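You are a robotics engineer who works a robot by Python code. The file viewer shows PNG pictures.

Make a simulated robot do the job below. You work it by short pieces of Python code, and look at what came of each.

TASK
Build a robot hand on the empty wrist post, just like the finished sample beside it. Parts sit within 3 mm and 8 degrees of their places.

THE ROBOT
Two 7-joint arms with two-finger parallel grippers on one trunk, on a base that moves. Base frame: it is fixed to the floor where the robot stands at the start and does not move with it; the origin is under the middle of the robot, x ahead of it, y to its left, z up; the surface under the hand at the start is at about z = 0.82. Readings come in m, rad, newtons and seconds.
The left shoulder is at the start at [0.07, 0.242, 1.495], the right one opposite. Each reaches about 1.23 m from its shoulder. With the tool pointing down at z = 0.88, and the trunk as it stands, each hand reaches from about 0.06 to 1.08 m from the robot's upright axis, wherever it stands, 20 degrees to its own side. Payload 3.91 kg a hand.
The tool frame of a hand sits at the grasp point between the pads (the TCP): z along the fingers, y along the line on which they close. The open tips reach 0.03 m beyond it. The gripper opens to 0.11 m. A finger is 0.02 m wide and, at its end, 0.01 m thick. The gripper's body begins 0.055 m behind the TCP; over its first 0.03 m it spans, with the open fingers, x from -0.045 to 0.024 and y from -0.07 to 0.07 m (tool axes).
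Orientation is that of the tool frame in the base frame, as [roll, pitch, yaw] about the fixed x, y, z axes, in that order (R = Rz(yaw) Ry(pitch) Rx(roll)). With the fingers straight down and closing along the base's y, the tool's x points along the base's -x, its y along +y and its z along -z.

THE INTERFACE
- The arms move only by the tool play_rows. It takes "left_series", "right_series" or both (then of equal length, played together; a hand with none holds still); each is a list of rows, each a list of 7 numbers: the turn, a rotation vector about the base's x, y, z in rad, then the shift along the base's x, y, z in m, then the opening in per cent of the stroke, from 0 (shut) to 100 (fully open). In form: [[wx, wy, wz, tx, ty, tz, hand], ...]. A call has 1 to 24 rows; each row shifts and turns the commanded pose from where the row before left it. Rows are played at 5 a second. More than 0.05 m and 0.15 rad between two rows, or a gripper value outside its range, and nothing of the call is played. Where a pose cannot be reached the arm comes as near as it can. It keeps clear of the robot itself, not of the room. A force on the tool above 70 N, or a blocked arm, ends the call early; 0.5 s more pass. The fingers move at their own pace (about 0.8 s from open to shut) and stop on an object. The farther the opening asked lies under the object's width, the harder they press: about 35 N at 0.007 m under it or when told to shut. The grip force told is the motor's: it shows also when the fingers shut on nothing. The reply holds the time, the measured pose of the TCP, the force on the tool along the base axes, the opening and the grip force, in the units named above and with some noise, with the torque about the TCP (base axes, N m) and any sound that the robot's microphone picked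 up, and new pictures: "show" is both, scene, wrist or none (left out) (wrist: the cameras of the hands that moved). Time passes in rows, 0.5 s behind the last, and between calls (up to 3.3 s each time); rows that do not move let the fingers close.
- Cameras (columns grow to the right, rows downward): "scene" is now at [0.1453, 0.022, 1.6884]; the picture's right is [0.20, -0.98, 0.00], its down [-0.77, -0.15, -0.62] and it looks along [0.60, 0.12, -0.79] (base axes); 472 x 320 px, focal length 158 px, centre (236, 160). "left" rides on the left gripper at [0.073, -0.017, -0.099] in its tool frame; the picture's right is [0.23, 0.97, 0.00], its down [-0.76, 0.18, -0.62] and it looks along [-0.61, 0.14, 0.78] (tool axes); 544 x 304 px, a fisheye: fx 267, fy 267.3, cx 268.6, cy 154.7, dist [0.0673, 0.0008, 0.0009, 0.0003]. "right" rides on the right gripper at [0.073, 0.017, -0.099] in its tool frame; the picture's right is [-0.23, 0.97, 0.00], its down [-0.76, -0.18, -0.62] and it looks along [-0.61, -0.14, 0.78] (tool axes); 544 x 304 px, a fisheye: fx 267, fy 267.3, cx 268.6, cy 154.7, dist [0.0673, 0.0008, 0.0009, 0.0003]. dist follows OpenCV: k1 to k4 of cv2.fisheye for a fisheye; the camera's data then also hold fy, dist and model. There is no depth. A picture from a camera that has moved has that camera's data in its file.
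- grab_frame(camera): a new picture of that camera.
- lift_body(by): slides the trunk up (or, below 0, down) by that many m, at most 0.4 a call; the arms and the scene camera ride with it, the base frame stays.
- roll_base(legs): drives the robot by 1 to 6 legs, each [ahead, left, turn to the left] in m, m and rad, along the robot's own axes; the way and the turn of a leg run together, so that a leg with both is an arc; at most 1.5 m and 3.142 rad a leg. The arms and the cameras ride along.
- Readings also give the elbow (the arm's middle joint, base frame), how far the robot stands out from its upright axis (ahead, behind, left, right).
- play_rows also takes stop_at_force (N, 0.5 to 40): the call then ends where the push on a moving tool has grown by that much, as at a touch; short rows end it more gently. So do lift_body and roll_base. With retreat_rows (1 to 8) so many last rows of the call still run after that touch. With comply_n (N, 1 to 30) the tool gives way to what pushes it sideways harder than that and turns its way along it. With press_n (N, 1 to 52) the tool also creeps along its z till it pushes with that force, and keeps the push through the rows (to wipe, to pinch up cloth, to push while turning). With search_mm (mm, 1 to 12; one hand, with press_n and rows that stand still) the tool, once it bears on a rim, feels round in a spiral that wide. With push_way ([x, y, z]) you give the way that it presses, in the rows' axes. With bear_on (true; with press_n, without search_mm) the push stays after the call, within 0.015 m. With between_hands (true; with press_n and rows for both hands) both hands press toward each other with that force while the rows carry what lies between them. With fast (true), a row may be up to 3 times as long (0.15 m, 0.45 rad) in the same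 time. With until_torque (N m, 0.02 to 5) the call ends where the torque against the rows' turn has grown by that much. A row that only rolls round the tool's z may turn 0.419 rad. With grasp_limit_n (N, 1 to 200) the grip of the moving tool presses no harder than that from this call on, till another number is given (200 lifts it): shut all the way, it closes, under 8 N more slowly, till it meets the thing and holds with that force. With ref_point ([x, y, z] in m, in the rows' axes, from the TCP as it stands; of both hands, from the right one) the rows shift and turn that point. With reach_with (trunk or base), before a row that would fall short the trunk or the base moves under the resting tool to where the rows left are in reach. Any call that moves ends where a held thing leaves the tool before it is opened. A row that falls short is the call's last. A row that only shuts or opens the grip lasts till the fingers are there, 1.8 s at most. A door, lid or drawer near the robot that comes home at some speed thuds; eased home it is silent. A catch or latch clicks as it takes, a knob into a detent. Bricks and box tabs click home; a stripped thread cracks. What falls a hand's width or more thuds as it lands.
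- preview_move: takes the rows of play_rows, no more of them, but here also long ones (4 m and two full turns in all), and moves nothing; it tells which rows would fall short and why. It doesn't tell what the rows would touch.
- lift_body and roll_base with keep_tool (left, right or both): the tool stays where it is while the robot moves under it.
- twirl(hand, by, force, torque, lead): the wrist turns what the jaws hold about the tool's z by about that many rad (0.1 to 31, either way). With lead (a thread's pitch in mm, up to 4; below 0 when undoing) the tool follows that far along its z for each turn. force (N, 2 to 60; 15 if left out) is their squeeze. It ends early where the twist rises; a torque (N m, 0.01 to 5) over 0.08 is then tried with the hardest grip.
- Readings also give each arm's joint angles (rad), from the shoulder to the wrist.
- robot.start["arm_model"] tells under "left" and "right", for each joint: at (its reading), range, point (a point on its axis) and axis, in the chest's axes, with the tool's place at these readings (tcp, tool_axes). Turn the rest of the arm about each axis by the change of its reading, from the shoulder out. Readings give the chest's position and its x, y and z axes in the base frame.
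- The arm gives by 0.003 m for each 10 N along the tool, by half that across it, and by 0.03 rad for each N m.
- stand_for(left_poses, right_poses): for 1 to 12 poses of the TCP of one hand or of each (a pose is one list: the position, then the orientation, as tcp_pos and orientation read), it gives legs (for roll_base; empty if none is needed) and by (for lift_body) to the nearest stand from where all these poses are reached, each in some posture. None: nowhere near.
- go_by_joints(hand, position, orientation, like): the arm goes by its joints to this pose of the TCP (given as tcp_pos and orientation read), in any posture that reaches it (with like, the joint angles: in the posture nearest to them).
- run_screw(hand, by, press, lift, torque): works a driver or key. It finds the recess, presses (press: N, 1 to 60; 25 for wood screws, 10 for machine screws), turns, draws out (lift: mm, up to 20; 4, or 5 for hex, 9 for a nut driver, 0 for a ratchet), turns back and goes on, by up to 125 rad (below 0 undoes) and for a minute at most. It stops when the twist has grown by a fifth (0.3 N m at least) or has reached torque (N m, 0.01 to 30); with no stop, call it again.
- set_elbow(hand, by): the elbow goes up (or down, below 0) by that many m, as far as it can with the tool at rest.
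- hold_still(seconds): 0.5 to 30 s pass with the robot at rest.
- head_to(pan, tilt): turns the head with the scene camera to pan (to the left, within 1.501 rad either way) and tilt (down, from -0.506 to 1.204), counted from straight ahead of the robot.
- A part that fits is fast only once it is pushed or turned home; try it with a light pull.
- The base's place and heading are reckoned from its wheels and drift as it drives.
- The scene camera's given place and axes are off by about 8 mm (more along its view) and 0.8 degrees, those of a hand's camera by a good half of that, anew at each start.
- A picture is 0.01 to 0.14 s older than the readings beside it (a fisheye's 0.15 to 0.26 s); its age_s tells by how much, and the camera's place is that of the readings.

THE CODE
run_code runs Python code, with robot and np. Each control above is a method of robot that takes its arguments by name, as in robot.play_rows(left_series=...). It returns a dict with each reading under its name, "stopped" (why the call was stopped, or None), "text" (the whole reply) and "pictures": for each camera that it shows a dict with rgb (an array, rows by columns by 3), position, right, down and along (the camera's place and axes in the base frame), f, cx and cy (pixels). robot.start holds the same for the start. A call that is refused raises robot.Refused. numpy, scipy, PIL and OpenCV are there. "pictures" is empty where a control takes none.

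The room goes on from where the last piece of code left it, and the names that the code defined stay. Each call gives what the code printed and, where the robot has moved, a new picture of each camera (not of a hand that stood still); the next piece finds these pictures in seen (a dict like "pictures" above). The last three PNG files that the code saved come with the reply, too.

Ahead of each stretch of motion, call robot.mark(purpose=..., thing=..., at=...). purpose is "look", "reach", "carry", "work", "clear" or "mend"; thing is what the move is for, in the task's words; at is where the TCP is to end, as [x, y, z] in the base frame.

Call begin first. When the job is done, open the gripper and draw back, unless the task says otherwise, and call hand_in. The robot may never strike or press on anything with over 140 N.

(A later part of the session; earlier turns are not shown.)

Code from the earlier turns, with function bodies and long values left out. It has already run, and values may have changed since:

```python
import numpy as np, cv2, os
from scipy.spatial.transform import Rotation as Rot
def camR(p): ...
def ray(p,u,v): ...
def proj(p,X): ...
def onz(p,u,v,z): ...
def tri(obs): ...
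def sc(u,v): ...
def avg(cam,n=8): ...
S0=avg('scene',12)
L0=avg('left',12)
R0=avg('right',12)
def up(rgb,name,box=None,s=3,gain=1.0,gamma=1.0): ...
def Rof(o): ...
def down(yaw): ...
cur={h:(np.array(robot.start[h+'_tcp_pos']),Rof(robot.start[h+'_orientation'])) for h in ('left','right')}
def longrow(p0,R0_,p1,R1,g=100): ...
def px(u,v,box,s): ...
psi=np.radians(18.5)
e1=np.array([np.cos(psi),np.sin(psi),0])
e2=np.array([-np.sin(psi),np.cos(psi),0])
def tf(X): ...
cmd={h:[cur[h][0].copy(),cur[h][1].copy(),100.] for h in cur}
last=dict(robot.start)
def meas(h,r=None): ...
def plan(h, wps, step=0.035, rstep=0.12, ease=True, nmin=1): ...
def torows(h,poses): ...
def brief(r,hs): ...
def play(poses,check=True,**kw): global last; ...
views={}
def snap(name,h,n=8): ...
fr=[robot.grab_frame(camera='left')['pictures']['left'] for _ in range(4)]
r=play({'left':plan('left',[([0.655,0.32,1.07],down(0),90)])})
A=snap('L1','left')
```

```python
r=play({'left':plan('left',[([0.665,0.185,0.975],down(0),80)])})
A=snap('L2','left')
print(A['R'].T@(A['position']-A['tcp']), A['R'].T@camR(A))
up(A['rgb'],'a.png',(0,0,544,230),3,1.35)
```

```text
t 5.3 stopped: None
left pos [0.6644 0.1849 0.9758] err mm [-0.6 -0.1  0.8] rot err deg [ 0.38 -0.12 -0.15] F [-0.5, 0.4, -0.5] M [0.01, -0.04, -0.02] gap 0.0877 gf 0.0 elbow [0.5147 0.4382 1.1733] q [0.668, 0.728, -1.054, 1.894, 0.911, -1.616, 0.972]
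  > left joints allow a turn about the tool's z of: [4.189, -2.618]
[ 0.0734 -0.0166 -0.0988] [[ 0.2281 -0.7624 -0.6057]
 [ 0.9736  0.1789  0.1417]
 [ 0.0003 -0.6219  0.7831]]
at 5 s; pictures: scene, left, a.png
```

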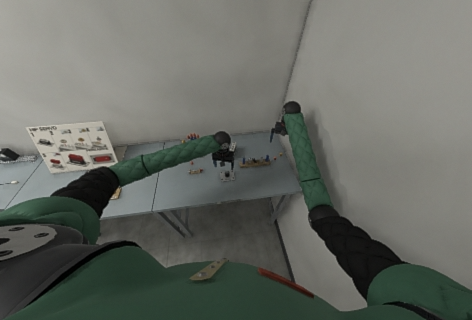

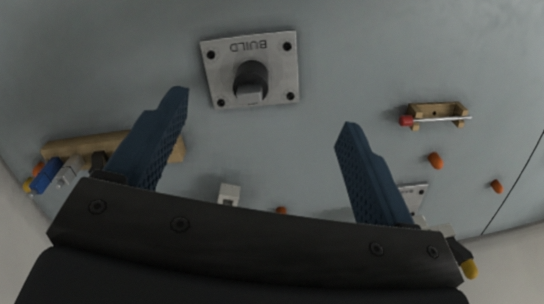

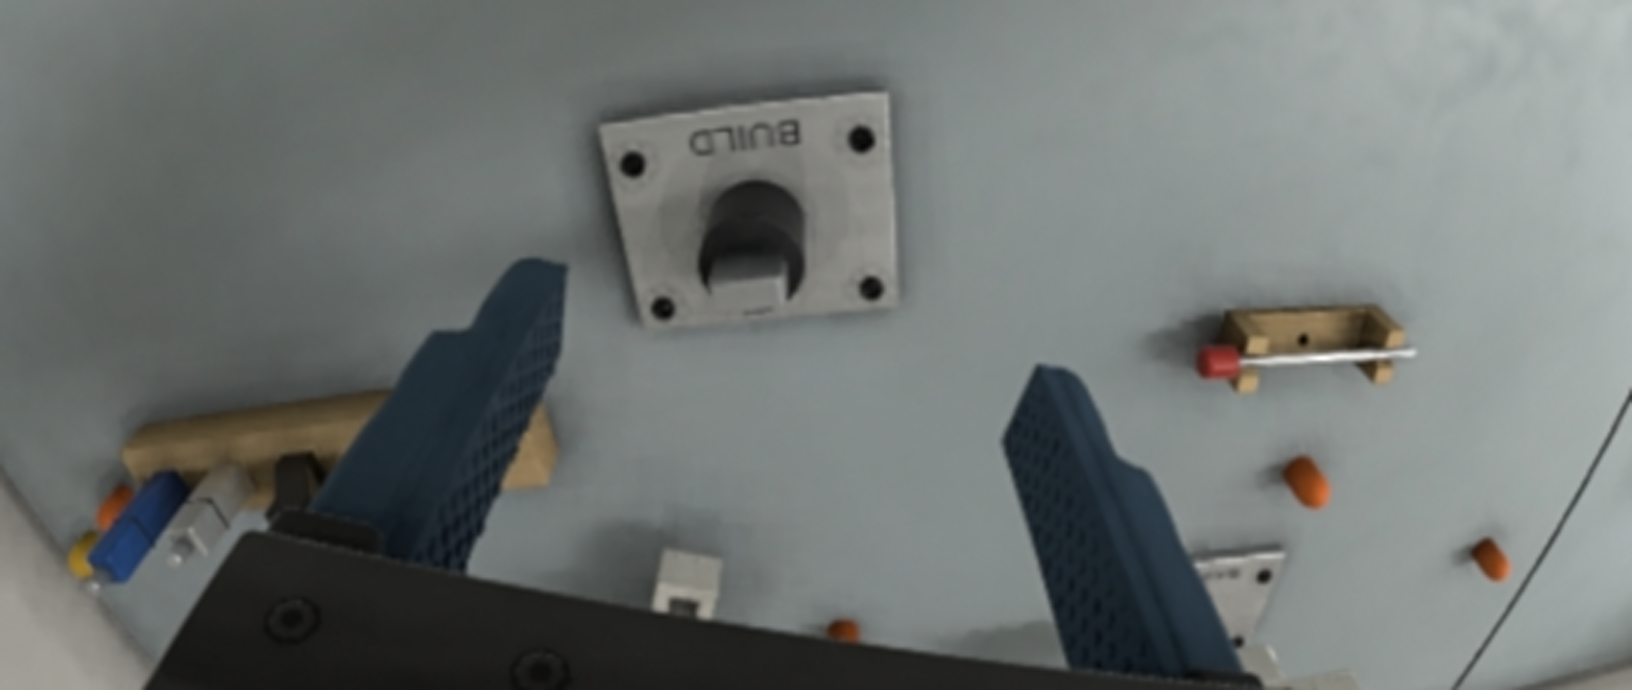

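```python
up(views['L2']['rgb'],'a.png',(190,20,310,120),10,1.5)
up(views['L1']['rgb'],'b.png',(110,0,210,75),12,1.5)
up(views['L1']['rgb'],'c.png',(0,70,130,160),10,1.6)
```

```text
at 5 s; pictures: a.png, b.png, c.png
```

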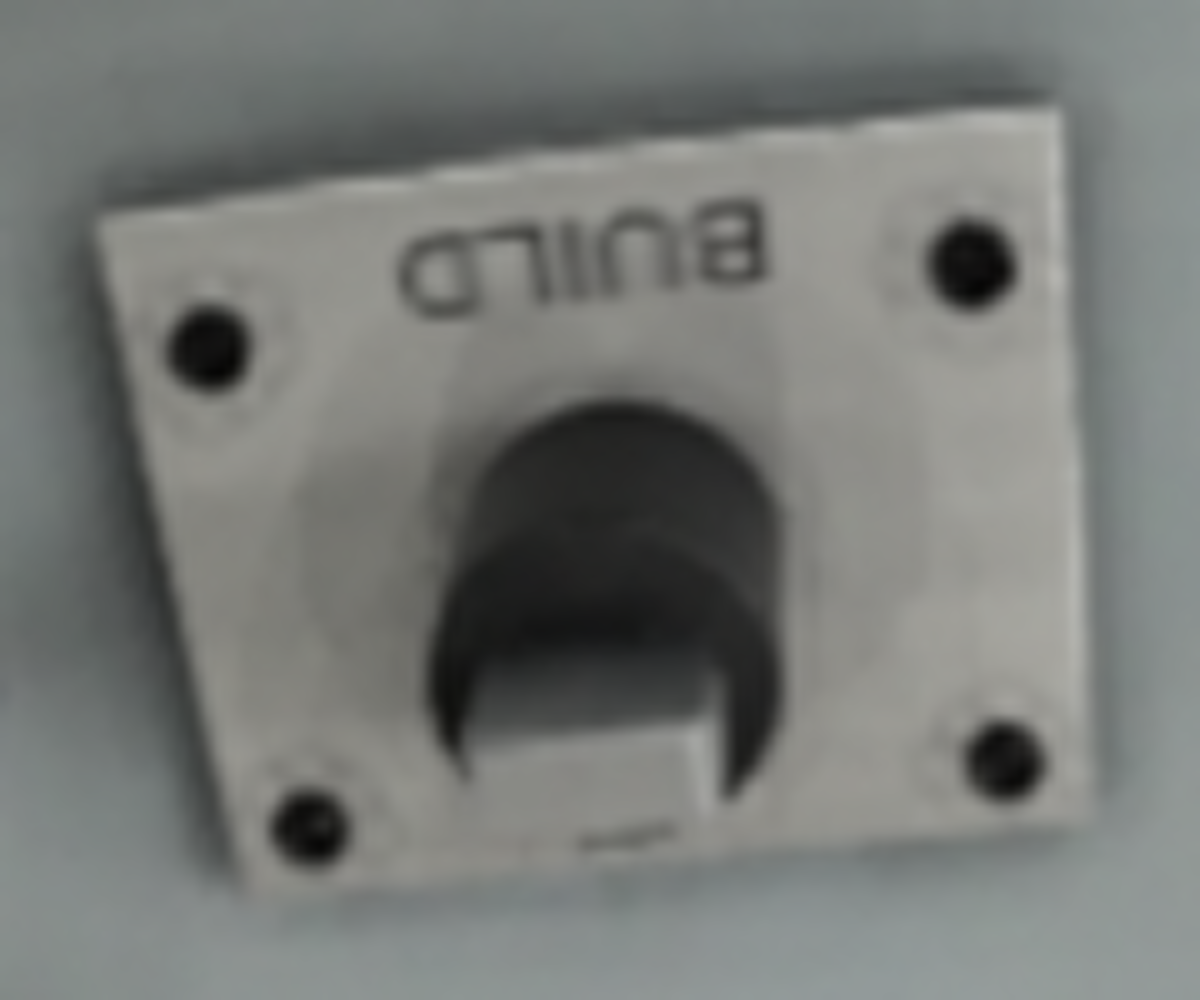

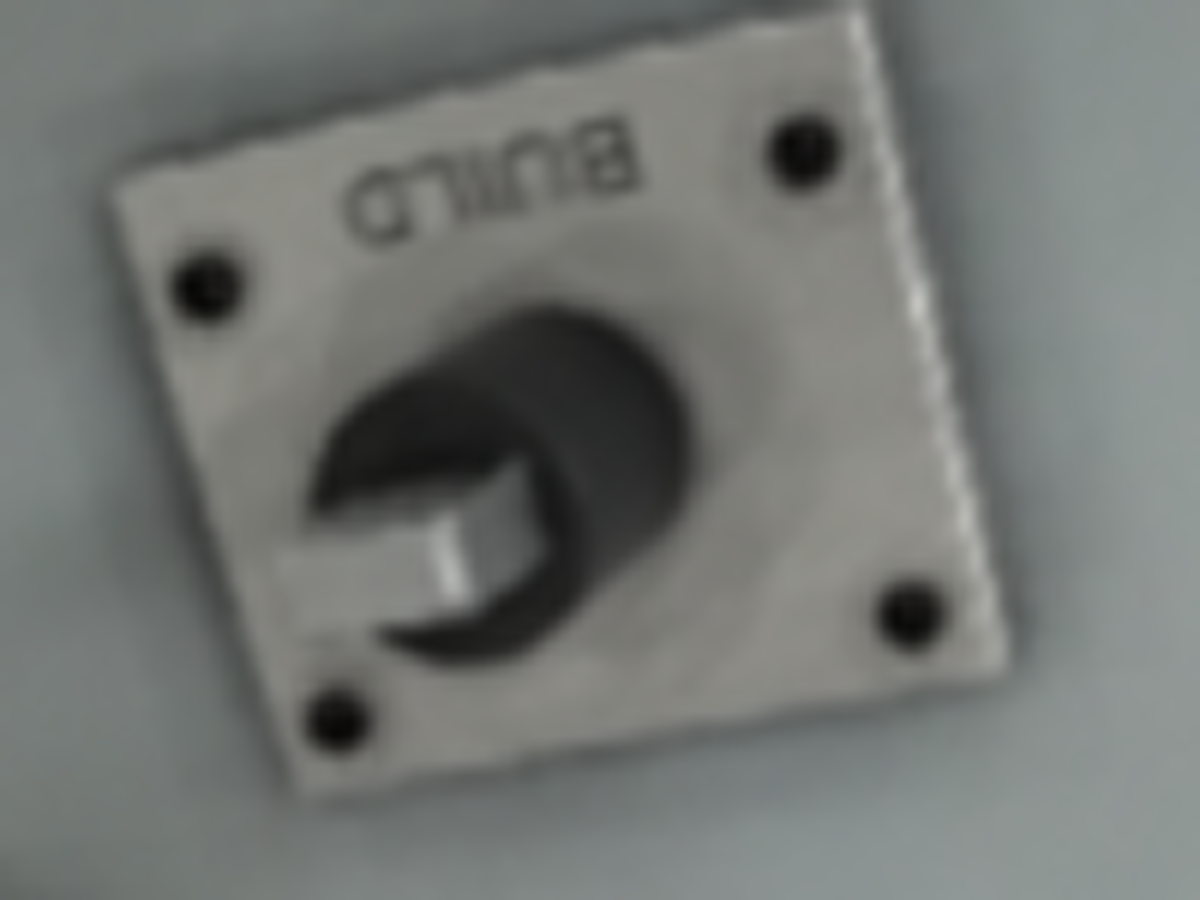

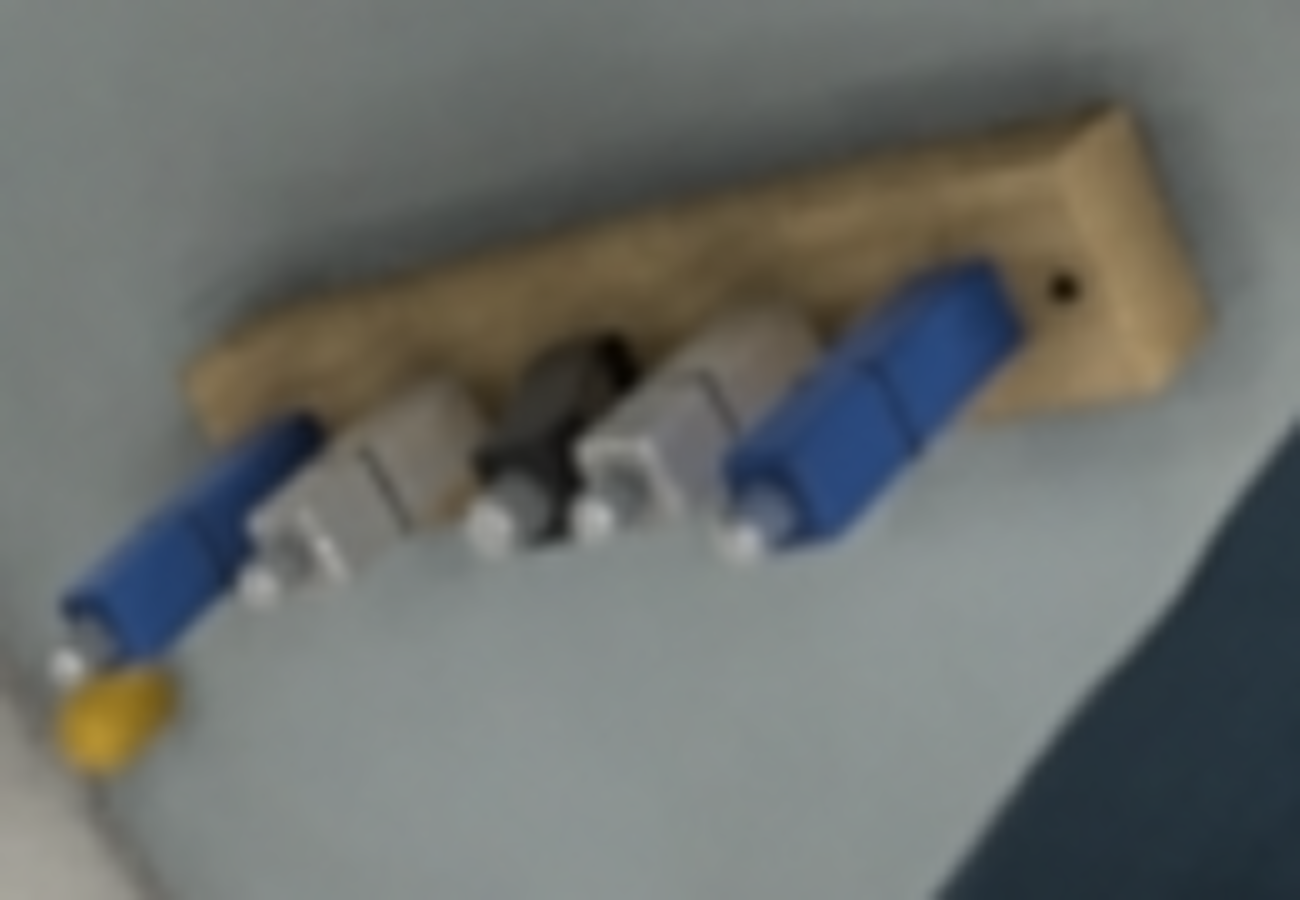

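```python
r=play({'left':plan('left',[([0.85,0.170,0.965],down(np.radians(-2)),70)])})
A=snap('L3','left')
print(A['R'].T@(A['position']-A['tcp']))
up(A['rgb'],'a.png',(0,0,544,230),3,1.35)
up(A['rgb'],'b.png',(200,60,340,220),7,1.35)
```

```text
t 7.5 stopped: None
left pos [0.8494 0.1678 0.9658] err mm [-0.6 -2.2  0.8] rot err deg [ 0.21 -0.01  0.13] F [-0.4, -0.4, -0.3] M [0.02, 0.01, 0.02] gap 0.0771 gf 0.2 elbow [0.5803 0.3123 1.1872] q [0.85, 0.515, -1.054, 1.422, 0.939, -1.569, 0.707]
  > left joints allow a turn about the tool's z of: [3.84, -2.967]
[ 0.0736 -0.0179 -0.1004]
at 8 s; pictures: scene, left, a.png, b.png
```

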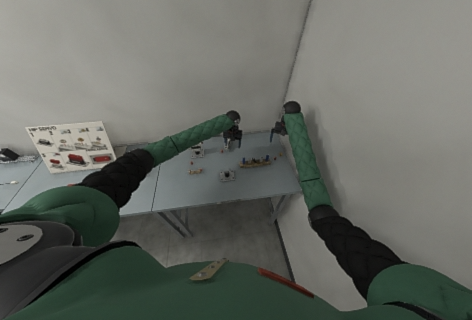

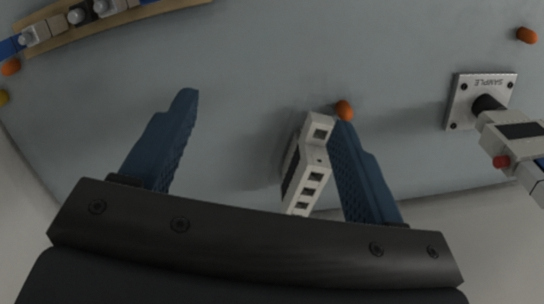

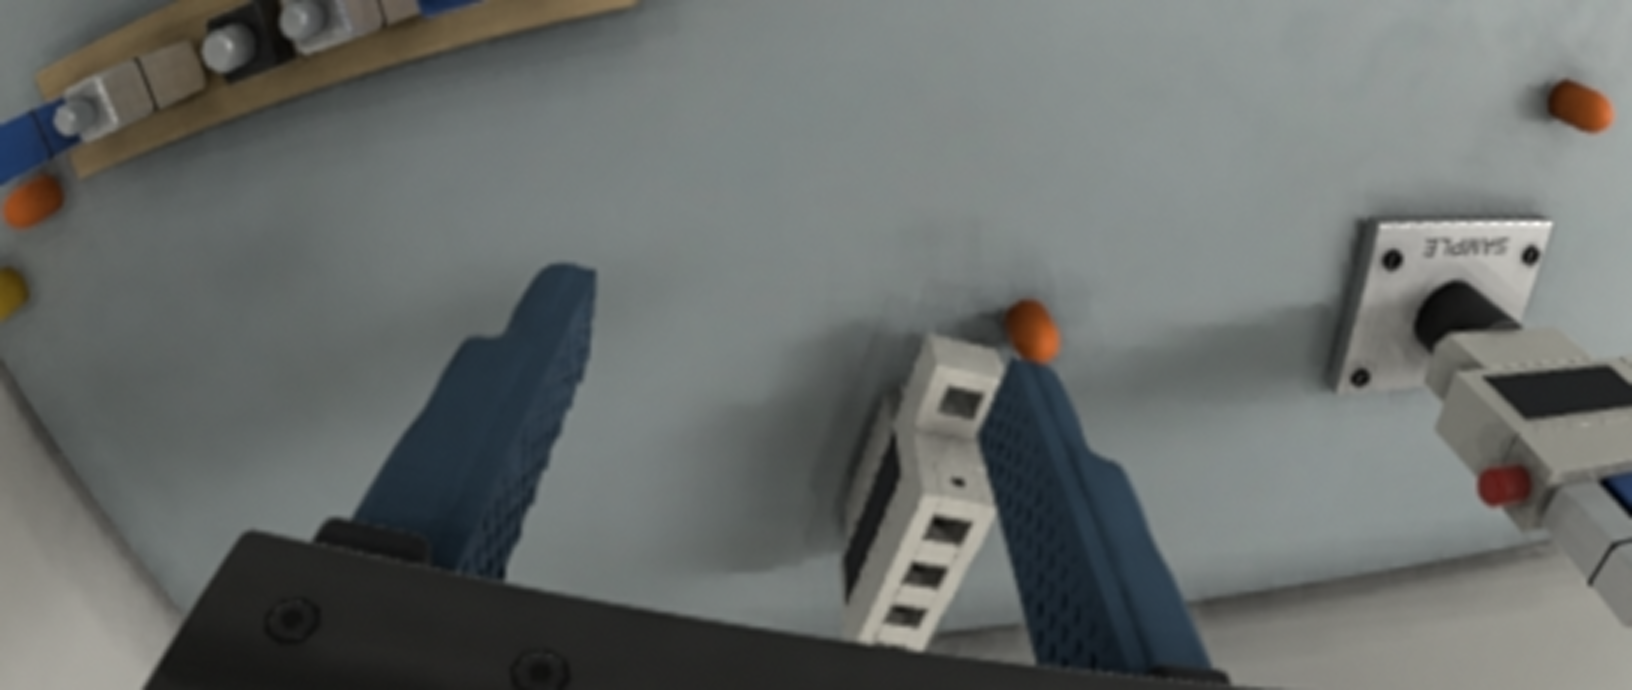

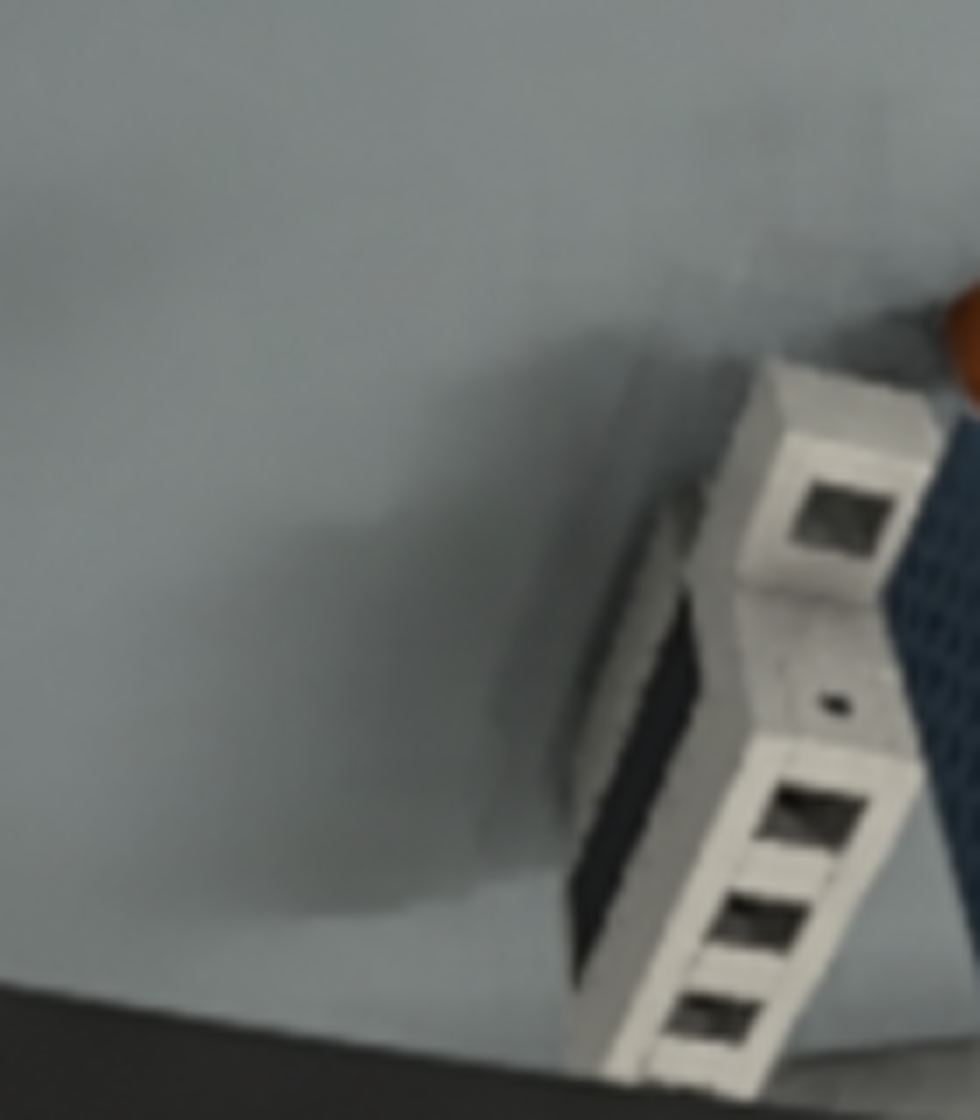

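```python
from scipy.optimize import least_squares
from scipy import ndimage as ndi
def gray(p): return p['rgb'].mean(2)
def blob(p,u,v,r=4,dark=True):
    g=gray(p); 
    if not dark: g=255-g
    for _ in range(4):
        x0,x1=max(0,int(round(u))-r-1),min(g.shape[1],int(round(u))+r+2); y0,y1=max(0,int(round(v))-r-1),min(g.shape[0],int(round(v))+r+2)
        a=g[y0:y1,x0:x1]; yy,xx=np.mgrid[y0:y1,x0:x1]; m=np.hypot(xx-u,yy-v)<=r+0.5
        lo=a[m].min(); ring=(np.hypot(xx-u,yy-v)>r-1)&m; hi=np.median(a[ring])
        w=np.clip((lo+0.75*(hi-lo)-a)/(0.5*(hi-lo)+1e-6),0,1)*m
        u,v=(w*xx).sum()/w.sum(),(w*yy).sum()/w.sum()
    return u,v
OBS=[] # view, point, u, v, sigma
def add(view,name,u,v,sig=0.25,r=0):
    if r: 
        u2,v2=blob(views[view],u,v,r)
        if np.hypot(u2-u,v2-v)>1.5: print('moved',view,name,u,v,u2,v2)
        u,v=u2,v2
    OBS[:]=[o for o in OBS if not(o[0]==view and o[1]==name)]
    OBS.append((view,name,u,v,sig))
def t3(u,v): return px(u,v,(0,0),3)
add('L0','b3',*t3(253,66),r=4); add('L0','b4',*t3(355,34),r=4)
add('L1','b1',*t3(382,71),r=5); add('L1','b2',*t3(531,37),r=5); add('L1','b3',*t3(414,180),r=4); add('L1','b4',*t3(557,153),r=5)
add('L2','b1',*t3(632,164),r=6); add('L2','b2',*t3(861,138),r=6); add('L2','b3',*t3(663,308),r=6); add('L2','b4',*t3(871,288),r=6)
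add('L0','s1',*t3(616,275),r=4); add('L0','s2',*t3(736,262),r=4)
add('L1','s1',*t3(852,436),r=4); add('L1','s2',*t3(986,426),r=4); add('L1','s3',*t3(857,509),r=3)
add('L2','s2',*t3(1264,576),r=4); 
add('L3','s1',*t3(1392,259),r=5); add('L3','s2',*t3(1530,256),r=4); add('L3','s3',*t3(1359,377),r=4)
add('L0','rk1',*t3(184,168),r=3); add('L1','rk1',*t3(319,296),r=3)
add('L1','cr',*t3(952,183),r=2,sig=0.5); add('L2','cr',*t3(1303,340),r=3)
for n,a,b in zip(['p1','p2','p3','p4','pt'],[(507,663),(515,719),(524,773),(533,825),(552,540)],[(1415,188),(1400,265),(1383,338),(1366,409),(1346,55)]):
    add('L0',n,*px(*a,(0,0),6),sig=0.4); add('R0',n,*px(*b,(230,0),5),sig=0.4)
for n,a in dict(pt=(842,520),p1=(812,816),p2=(757,923),p3=(714,1018)).items(): add('L3',n,*px(*a,(200,60),7),sig=0.4)
MOUNT={'left':np.array([0.0732,-0.0173,-0.099]),'right':np.array([0.0732,0.0173,-0.099])}
# nominal camera axes in the tool frame
Ms=[views[k]['R'].T@camR(views[k]) for k in ('L0','L1','L2','L3')]
M=Rot.from_matrix(np.array(Ms)).mean().as_matrix(); print(M)
D=np.diag([1,-1,1.]); MROT={'left':M,'right':D@M@np.diag([-1,1,1.])}; print(MROT['right'])
def toolpose(p):
    R=Rot.from_matrix(camR(p)@MROT[p['hand']].T).as_matrix(); return p['position']-R@MOUNT[p['hand']],R
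CAL={'left':np.zeros(6),'right':np.zeros(6)}
def corr(p,c=None,d=None):
    h=p['hand']; c=CAL[h] if c is None else c
    t,R=toolpose(p)
    if d is None: d=p.get('d')
    if d is not None: t=t+d[:3]; R=Rot.from_rotvec(d[3:]).as_matrix()@R
    q=dict(p); q['position']=t+R@(MOUNT[h]+c[:3]); C=R@Rot.from_rotvec(c[3:]).as_matrix()@MROT[h]
    q['right'],q['down'],q['along']=C.T; q['T']=t; q['RT']=R
    return q
PT={}
def ba(extra=None,sp=0.0003,sr=0.0007,verbose=True):
    names=sorted({o[1] for o in OBS}); names=[n for n in names if sum(o[1]==n for o in OBS)>=2]
    ob=[o for o in OBS if o[1] in names]; vs=sorted({o[0] for o in ob})
    X0=[PT[n] if n in PT else tri([(corr(views[o[0]]),o[2],o[3]) for o in ob if o[1]==n])[0] for n in names]
    x0=np.concatenate([CAL['left'],CAL['right'],np.zeros(6*len(vs)),np.ravel(X0)])
    byv={v:[o for o in ob if o[0]==v] for v in vs}
    def f(x,det=False):
        c={'left':x[:6],'right':x[6:12]}; d=x[12:12+6*len(vs)].reshape(-1,6); X=dict(zip(names,x[12+6*len(vs):].reshape(-1,3)))
        res=[x[:3]/0.003,x[3:6]/0.006,x[6:9]/0.003,x[9:12]/0.006,(d[:,:3]/sp).ravel(),(d[:,3:]/sr).ravel()]; out={}
        for i,v in enumerate(vs):
            q=corr(views[v],c[views[v]['hand']],d[i]); o=byv[v]
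            e=proj(q,[X[k[1]] for k in o])-np.array([k[2:4] for k in o]); out[v]={k[1]:np.round(ee,2).tolist() for k,ee in zip(o,e)}
            res.append((e/np.array([k[4] for k in o])[:,None]).ravel())
        if extra: res.append(extra(c,X))
        return out if det else np.concatenate(res)
    s=least_squares(f,x0,x_scale=0.001,loss='soft_l1',f_scale=2)
    x=s.x; CAL['left']=x[:6].copy(); CAL['right']=x[6:12].copy()
    cov=np.linalg.inv(s.jac.T@s.jac); sd=np.sqrt(np.diag(cov))
    for i,v in enumerate(vs): views[v]['d']=x[12+6*i:18+6*i].copy()
    for n,X in zip(names,x[12+6*len(vs):].reshape(-1,3)): PT[n]=X.copy()
    print('cost',round(s.cost,1),'n',len(ob))
    for k,h in enumerate(('left','right')): print(h,np.round(x[6*k:6*k+6]*1000,2),'+-',np.round(sd[6*k:6*k+6]*1000,2))
    if verbose:
        det=f(x,True)
        for v in vs: print(v,np.round(views[v]['d']*1000,2),{k:e for k,e in det[v].items() if np.hypot(*e)>0.5})
        for i,n in enumerate(names): print(n,PT[n],np.round(sd[12+6*len(vs)+3*i:][:3]*1000,1))
ba()
for k in ('L0','L1','L2','L3'): print(k,toolpose(views[k])[0],views[k]['tcp'])
```

```text
[[ 0.2268 -0.7619 -0.6066]
 [ 0.9739  0.1767  0.1422]
 [-0.0011 -0.6231  0.7822]]
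[[-0.2268 -0.7619 -0.6066]
 [ 0.9739 -0.1767 -0.1422]
 [ 0.0011 -0.6231  0.7822]]
cost 598.8 n 37
left [  24.83 -134.17  -13.05   58.13 -101.98  117.31] +- [ 5.22 15.28 10.15  4.24  5.89  5.39]
right [-5.7  17.78 23.89 -1.11 -1.67  3.16] +- [ 4.76 15.09 10.59  6.03  6.02  6.26]
L0 [ 0.79  0.3   0.46 -0.3  -0.67  2.  ] {'b3': [0.14, -0.79], 'rk1': [0.78, -0.65], 'p1': [0.62, 13.91], 'p2': [0.01, 9.28], 'p3': [-0.46, 4.8], 'pt': [-3.58, 23.33]}
L1 [-0.59 -0.86 -2.24 -0.47  1.91 -0.54] {'b2': [-0.12, 1.54], 'b3': [0.45, -0.55], 's2': [-0.24, -1.2], 's3': [-0.1, -3.28], 'rk1': [-0.42, 0.43], 'cr': [-0.33, 1.51]}
L2 [ 0.03 -0.44  0.23 -0.76  0.01  0.09] {'b3': [-0.41, 1.96]}
L3 [-0.13  1.08  0.06  2.42 -0.87 -1.23] {'pt': [0.12, -1.75]}
R0 [ 0.04  0.06 -0.06 -0.02 -0.03 -0.07] {'pt': [0.24, 1.78]}
b1 [ 0.6539 -0.0176  0.8903] [ 5.2 15.1 10.6]
b2 [0.6454 0.0419 0.8744] [ 5.3 15.5 10.3]
b3 [ 0.7017 -0.0099  0.8893] [ 5.3 15.2 10.4]
b4 [0.6917 0.0516 0.8764] [ 5.3 15.5 10.3]
cr [0.6993 0.2202 0.8469] [ 5.7 15.8 10.2]
p1 [0.8209 0.0386 1.0091] [ 5.1 15.5 10.3]
p2 [0.8295 0.0371 1.01  ] [ 5.1 15.5 10.3]
p3 [0.8383 0.0361 1.0106] [ 5.2 15.5 10.3]
p4 [0.8474 0.0361 1.0103] [ 5.3 15.4 10.3]
pt [0.8106 0.0393 0.9947] [ 5.1 15.5 10.3]
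rk1 [ 0.7565 -0.0651  0.9071] [ 5.9 15.5 11.2]
s1 [0.8319 0.1954 0.8712] [ 5.5 15.8 10.2]
s2 [0.8223 0.2653 0.8575] [ 5.8 15.8 10.2]
s3 [0.8749 0.2048 0.8747] [ 5.5 15.8 10.2]
L0 [0.6772 0.4632 1.16  ] [0.6769 0.4643 1.1602]
L1 [0.6556 0.3181 1.0729] [0.6552 0.3182 1.073 ]
L2 [0.6641 0.1855 0.9755] [0.6644 0.1849 0.9758]
L3 [0.8489 0.1671 0.9671] [0.8494 0.1678 0.9658]
at 8 s; pictures: none, as the robot has not moved
```

```python
CAL={'left':np.zeros(6),'right':np.zeros(6)}; PT.clear()
for v in views.values(): v.pop('d',None)
import itertools
for n in sorted({o[1] for o in OBS}):
    ob=[o for o in OBS if o[1]==n]
    for a,b in itertools.combinations(ob,2):
        print(n,a[0],b[0],*tri([(views[a[0]],a[2],a[3]),(views[b[0]],b[2],b[3])]))
up(views['L0']['rgb'],'a.png',(0,0,544,230),3,1.35)
```

```text
b1 L1 L2 [0.6749 0.1336 0.8347] [0.6, 0.6]
b2 L1 L2 [0.6527 0.2002 0.8335] [0.4, 0.4]
b3 L0 L1 [0.7271 0.1462 0.8257] [0.8, 0.8]
b3 L0 L2 [0.7252 0.1494 0.8294] [0.1, 0.1]
b3 L1 L2 [0.7238 0.1495 0.8334] [0.8, 0.8]
b4 L0 L1 [0.7037 0.2151 0.8264] [0.6, 0.6]
b4 L0 L2 [0.7023 0.2171 0.8295] [0.1, 0.1]
b4 L1 L2 [0.7015 0.2165 0.8325] [0.7, 0.7]
cr L1 L2 [0.6797 0.3893 0.8267] [0.2, 0.2]
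p1 L0 R0 [0.8676 0.17   0.8882] [0.2, 0.2]
p1 L0 L3 [0.853  0.2001 0.945 ] [21.3, 21.3]
p1 R0 L3 [0.8915 0.2025 0.8921] [31.0, 31.0]
p2 L0 R0 [0.8875 0.1693 0.8883] [0.1, 0.1]
p2 L0 L3 [0.8676 0.1997 0.9457] [19.4, 19.4]
p2 R0 L3 [0.9111 0.2018 0.8919] [30.1, 30.1]
p3 L0 R0 [0.9075 0.1686 0.888 ] [0.2, 0.2]
p3 L0 L3 [0.8824 0.1998 0.9461] [17.5, 17.5]
p3 R0 L3 [0.9314 0.2022 0.8904] [29.5, 29.5]
p4 L0 R0 [0.9276 0.168  0.888 ] [0.4, 0.4]
pt L0 R0 [0.8423 0.171  0.8565] [0.3, 0.3]
pt L0 L3 [0.8368 0.2022 0.9166] [26.1, 26.1]
pt R0 L3 [0.8709 0.2069 0.8543] [33.9, 33.9]
rk1 L0 L1 [0.7894 0.0982 0.8415] [0.8, 0.8]
s1 L0 L1 [0.8236 0.3813 0.8296] [0.5, 0.5]
s1 L0 L3 [0.8252 0.3814 0.8278] [1.1, 1.1]
s1 L1 L3 [0.8259 0.3818 0.8277] [0.4, 0.4]
s2 L0 L1 [0.8006 0.4493 0.8296] [0.5, 0.5]
s2 L0 L2 [0.8001 0.4495 0.8292] [0.2, 0.2]
s2 L0 L3 [0.802  0.4497 0.8279] [1.1, 1.1]
s2 L1 L2 [0.8004 0.4492 0.8296] [0.7, 0.7]
s2 L1 L3 [0.8027 0.4502 0.8277] [0.4, 0.4]
s2 L2 L3 [0.8033 0.4541 0.8251] [0.1, 0.1]
s3 L1 L3 [0.8751 0.3985 0.8278] [0.2, 0.2]
at 8 s; pictures: a.png
```

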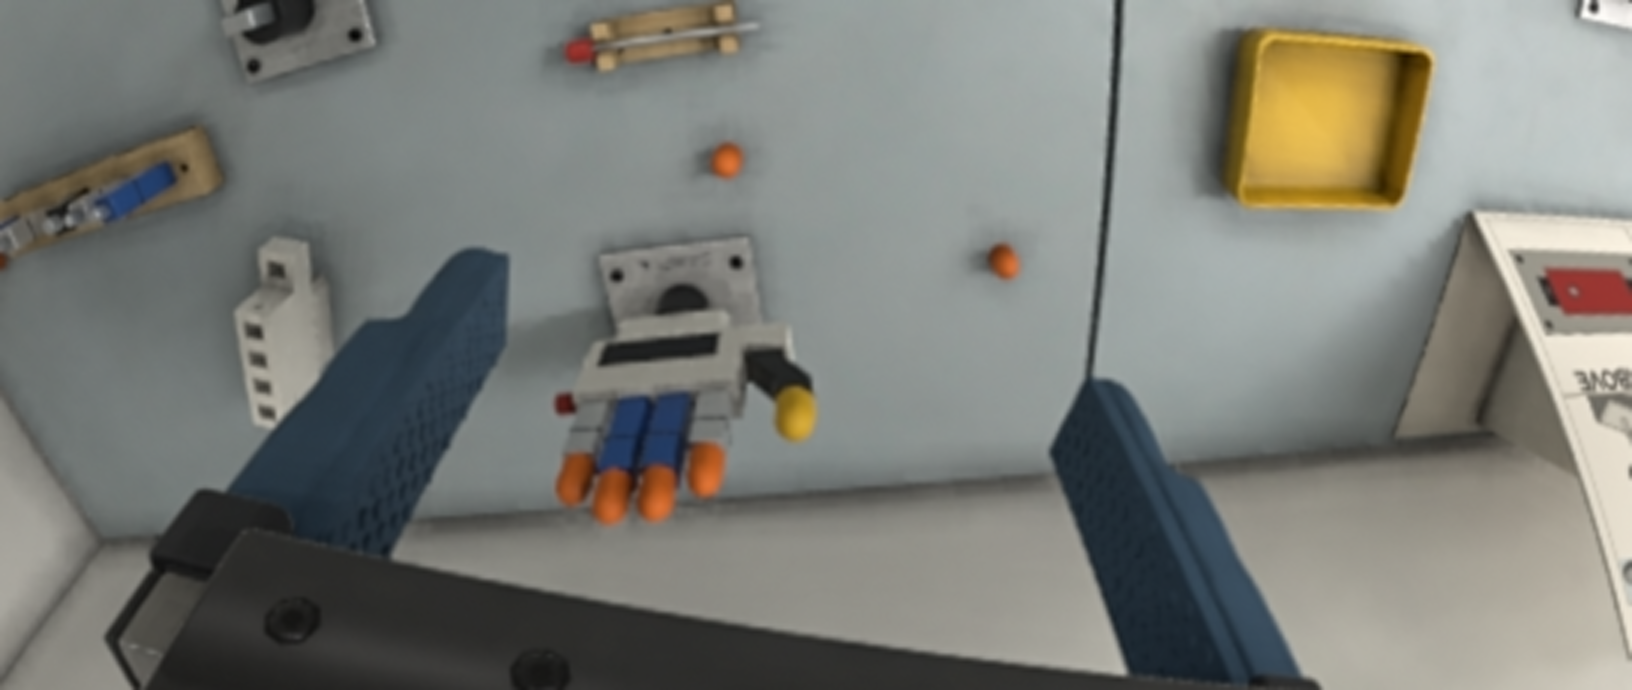

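```python
Rn=snap('R1','right')
print(Rn['position'],R0['position'])
up(np.vstack([R0['rgb'][:200],Rn['rgb'][:200]]),'a.png',None,3,1.3)
Sn=avg('scene',8)
up(np.vstack([S0['rgb'][110:195,160:300],Sn['rgb'][110:195,160:300]]),'b.png',None,8,1.3)
print(proj(views['L2'],[0.8423,0.171,0.8565])*3, proj(views['L3'],[[0.8423,0.171,0.8565],[0.8676,0.17,0.8882]])*3)
```

```text
[ 0.77   -0.1057  1.1548] [ 0.7699 -0.1055  1.1551]
[[671.9172 600.9446]] [[822.8642 178.7565]
 [801.2677 314.2955]]
at 8 s; pictures: a.png, b.png
```

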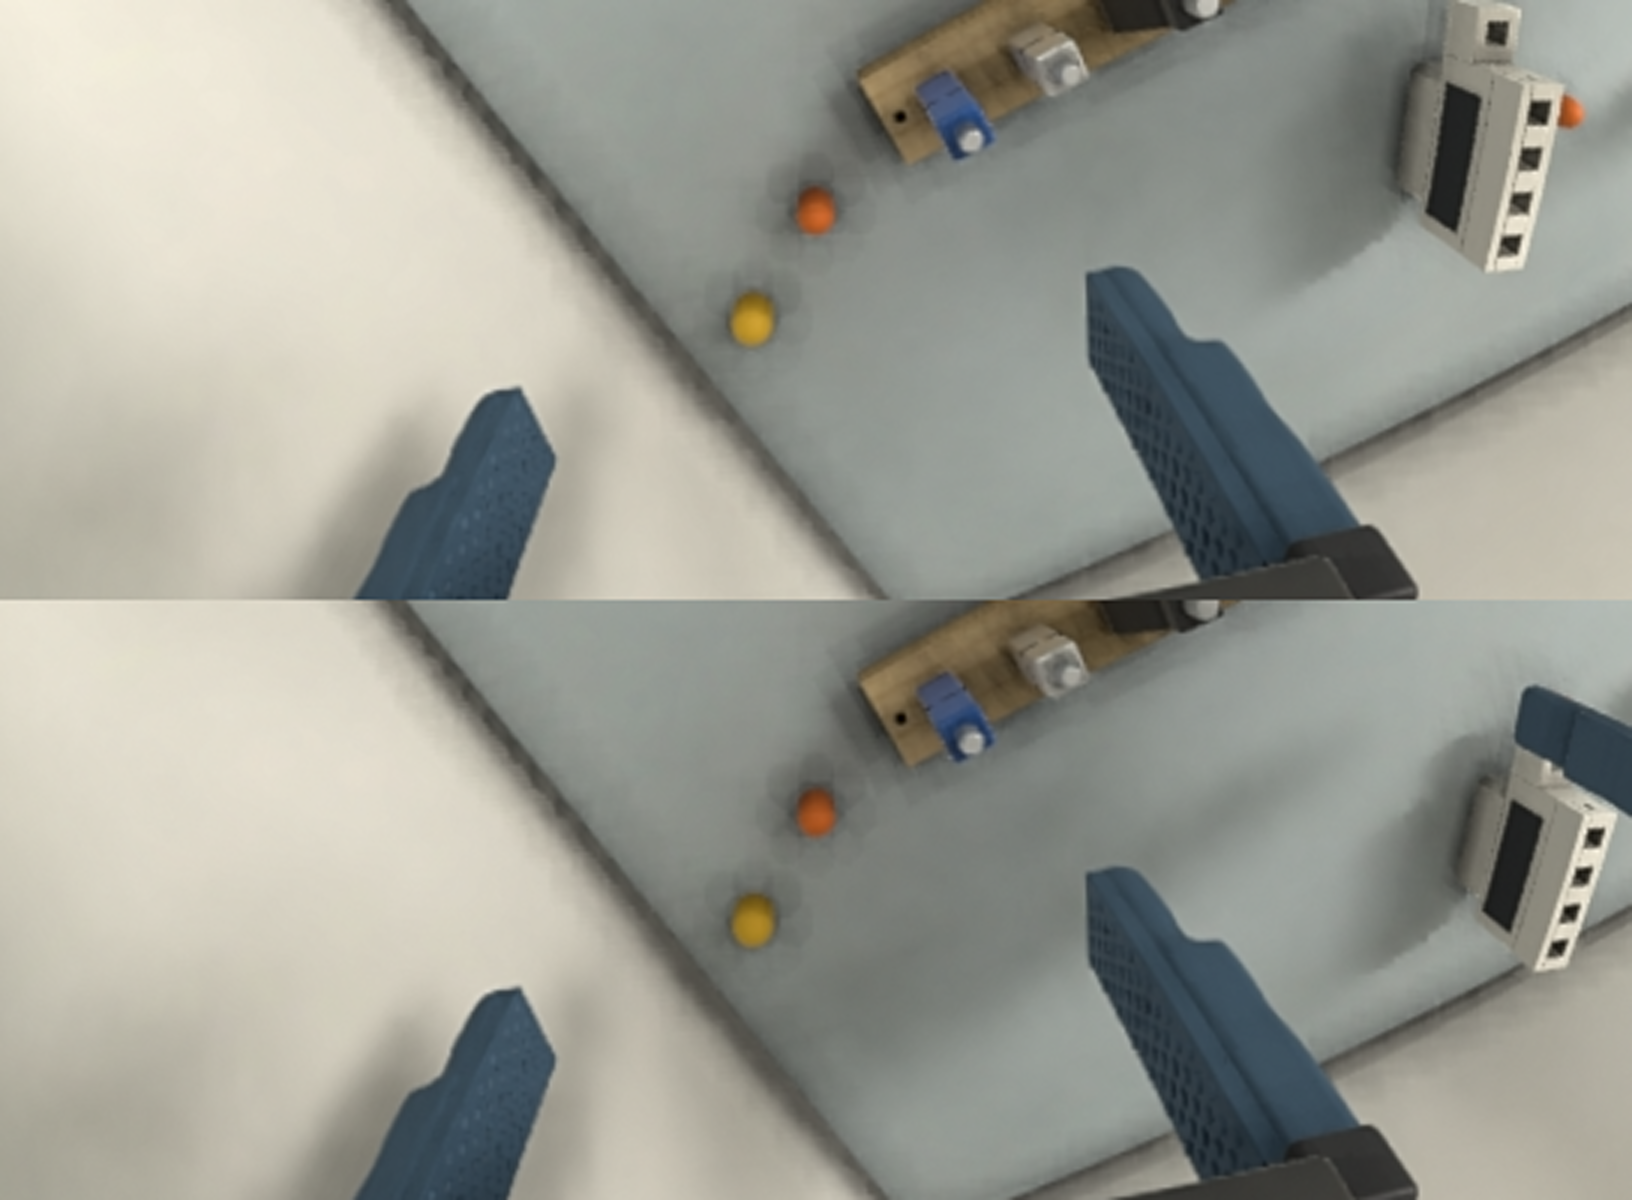

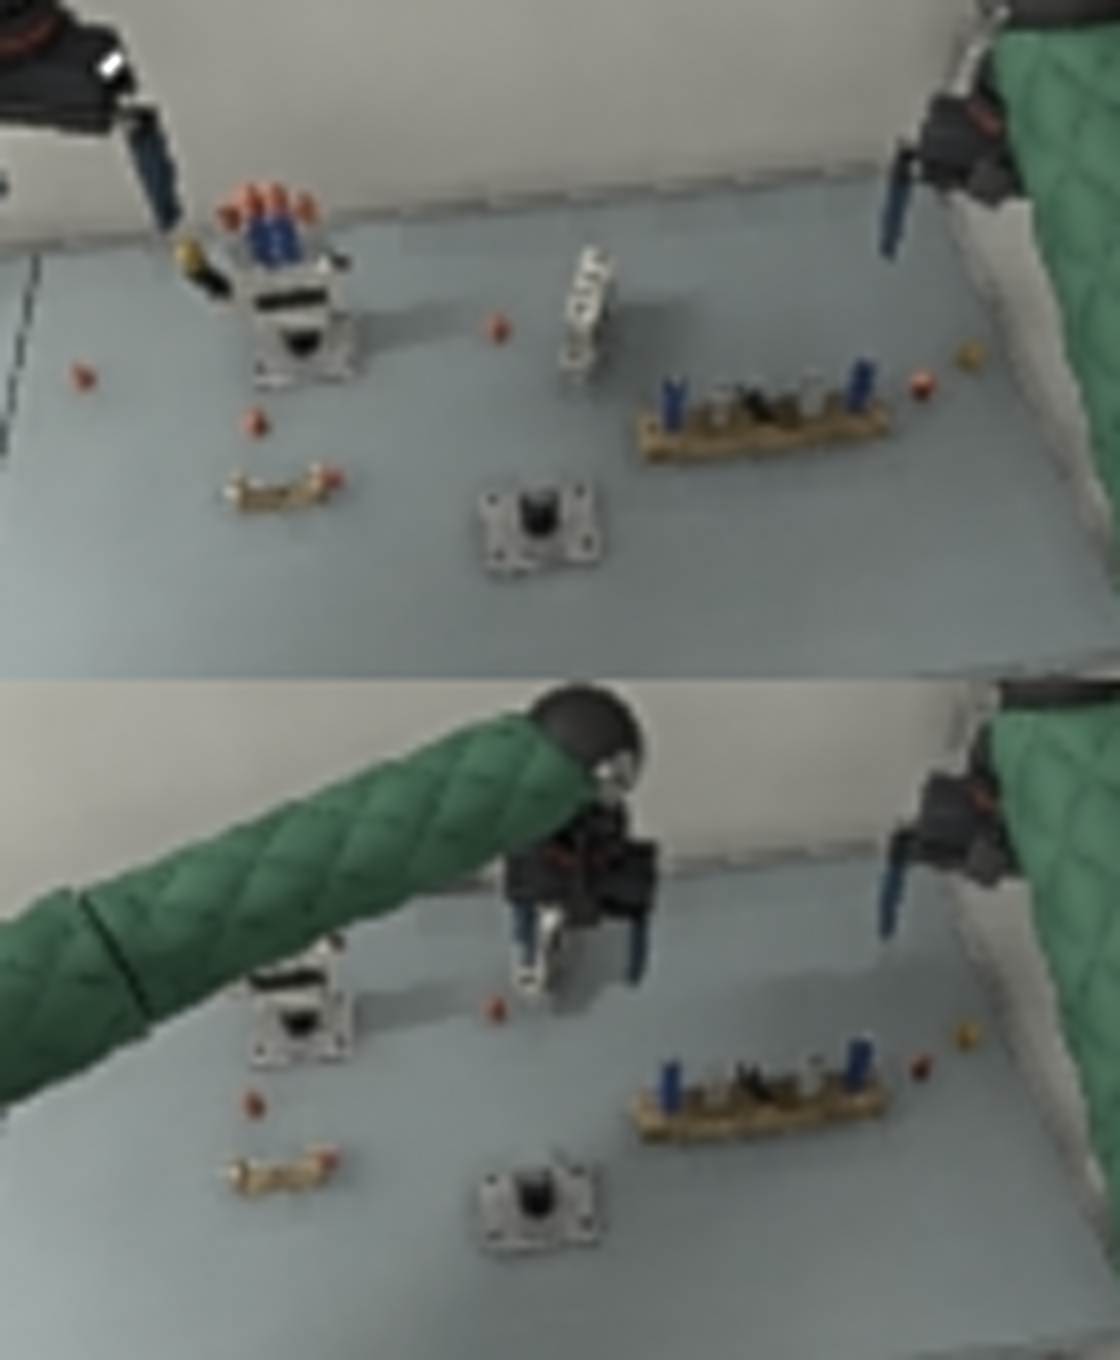

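```python
L3b=snap('L3b','left'); print(np.abs(L3b['rgb']-views['L3']['rgb']).max(), L3b['position']-views['L3']['position'])
up(views['R1']['rgb'],'a.png',(470,20,544,135),10,1.3)
up(views['R0']['rgb'],'b.png',(455,0,544,100),10,1.3)
up(views['L3b']['rgb'],'c.png',(270,100,345,220),10,1.3)
```

```text
2.25 [0. 0. 0.]
at 8 s; pictures: a.png, b.png, c.png
```

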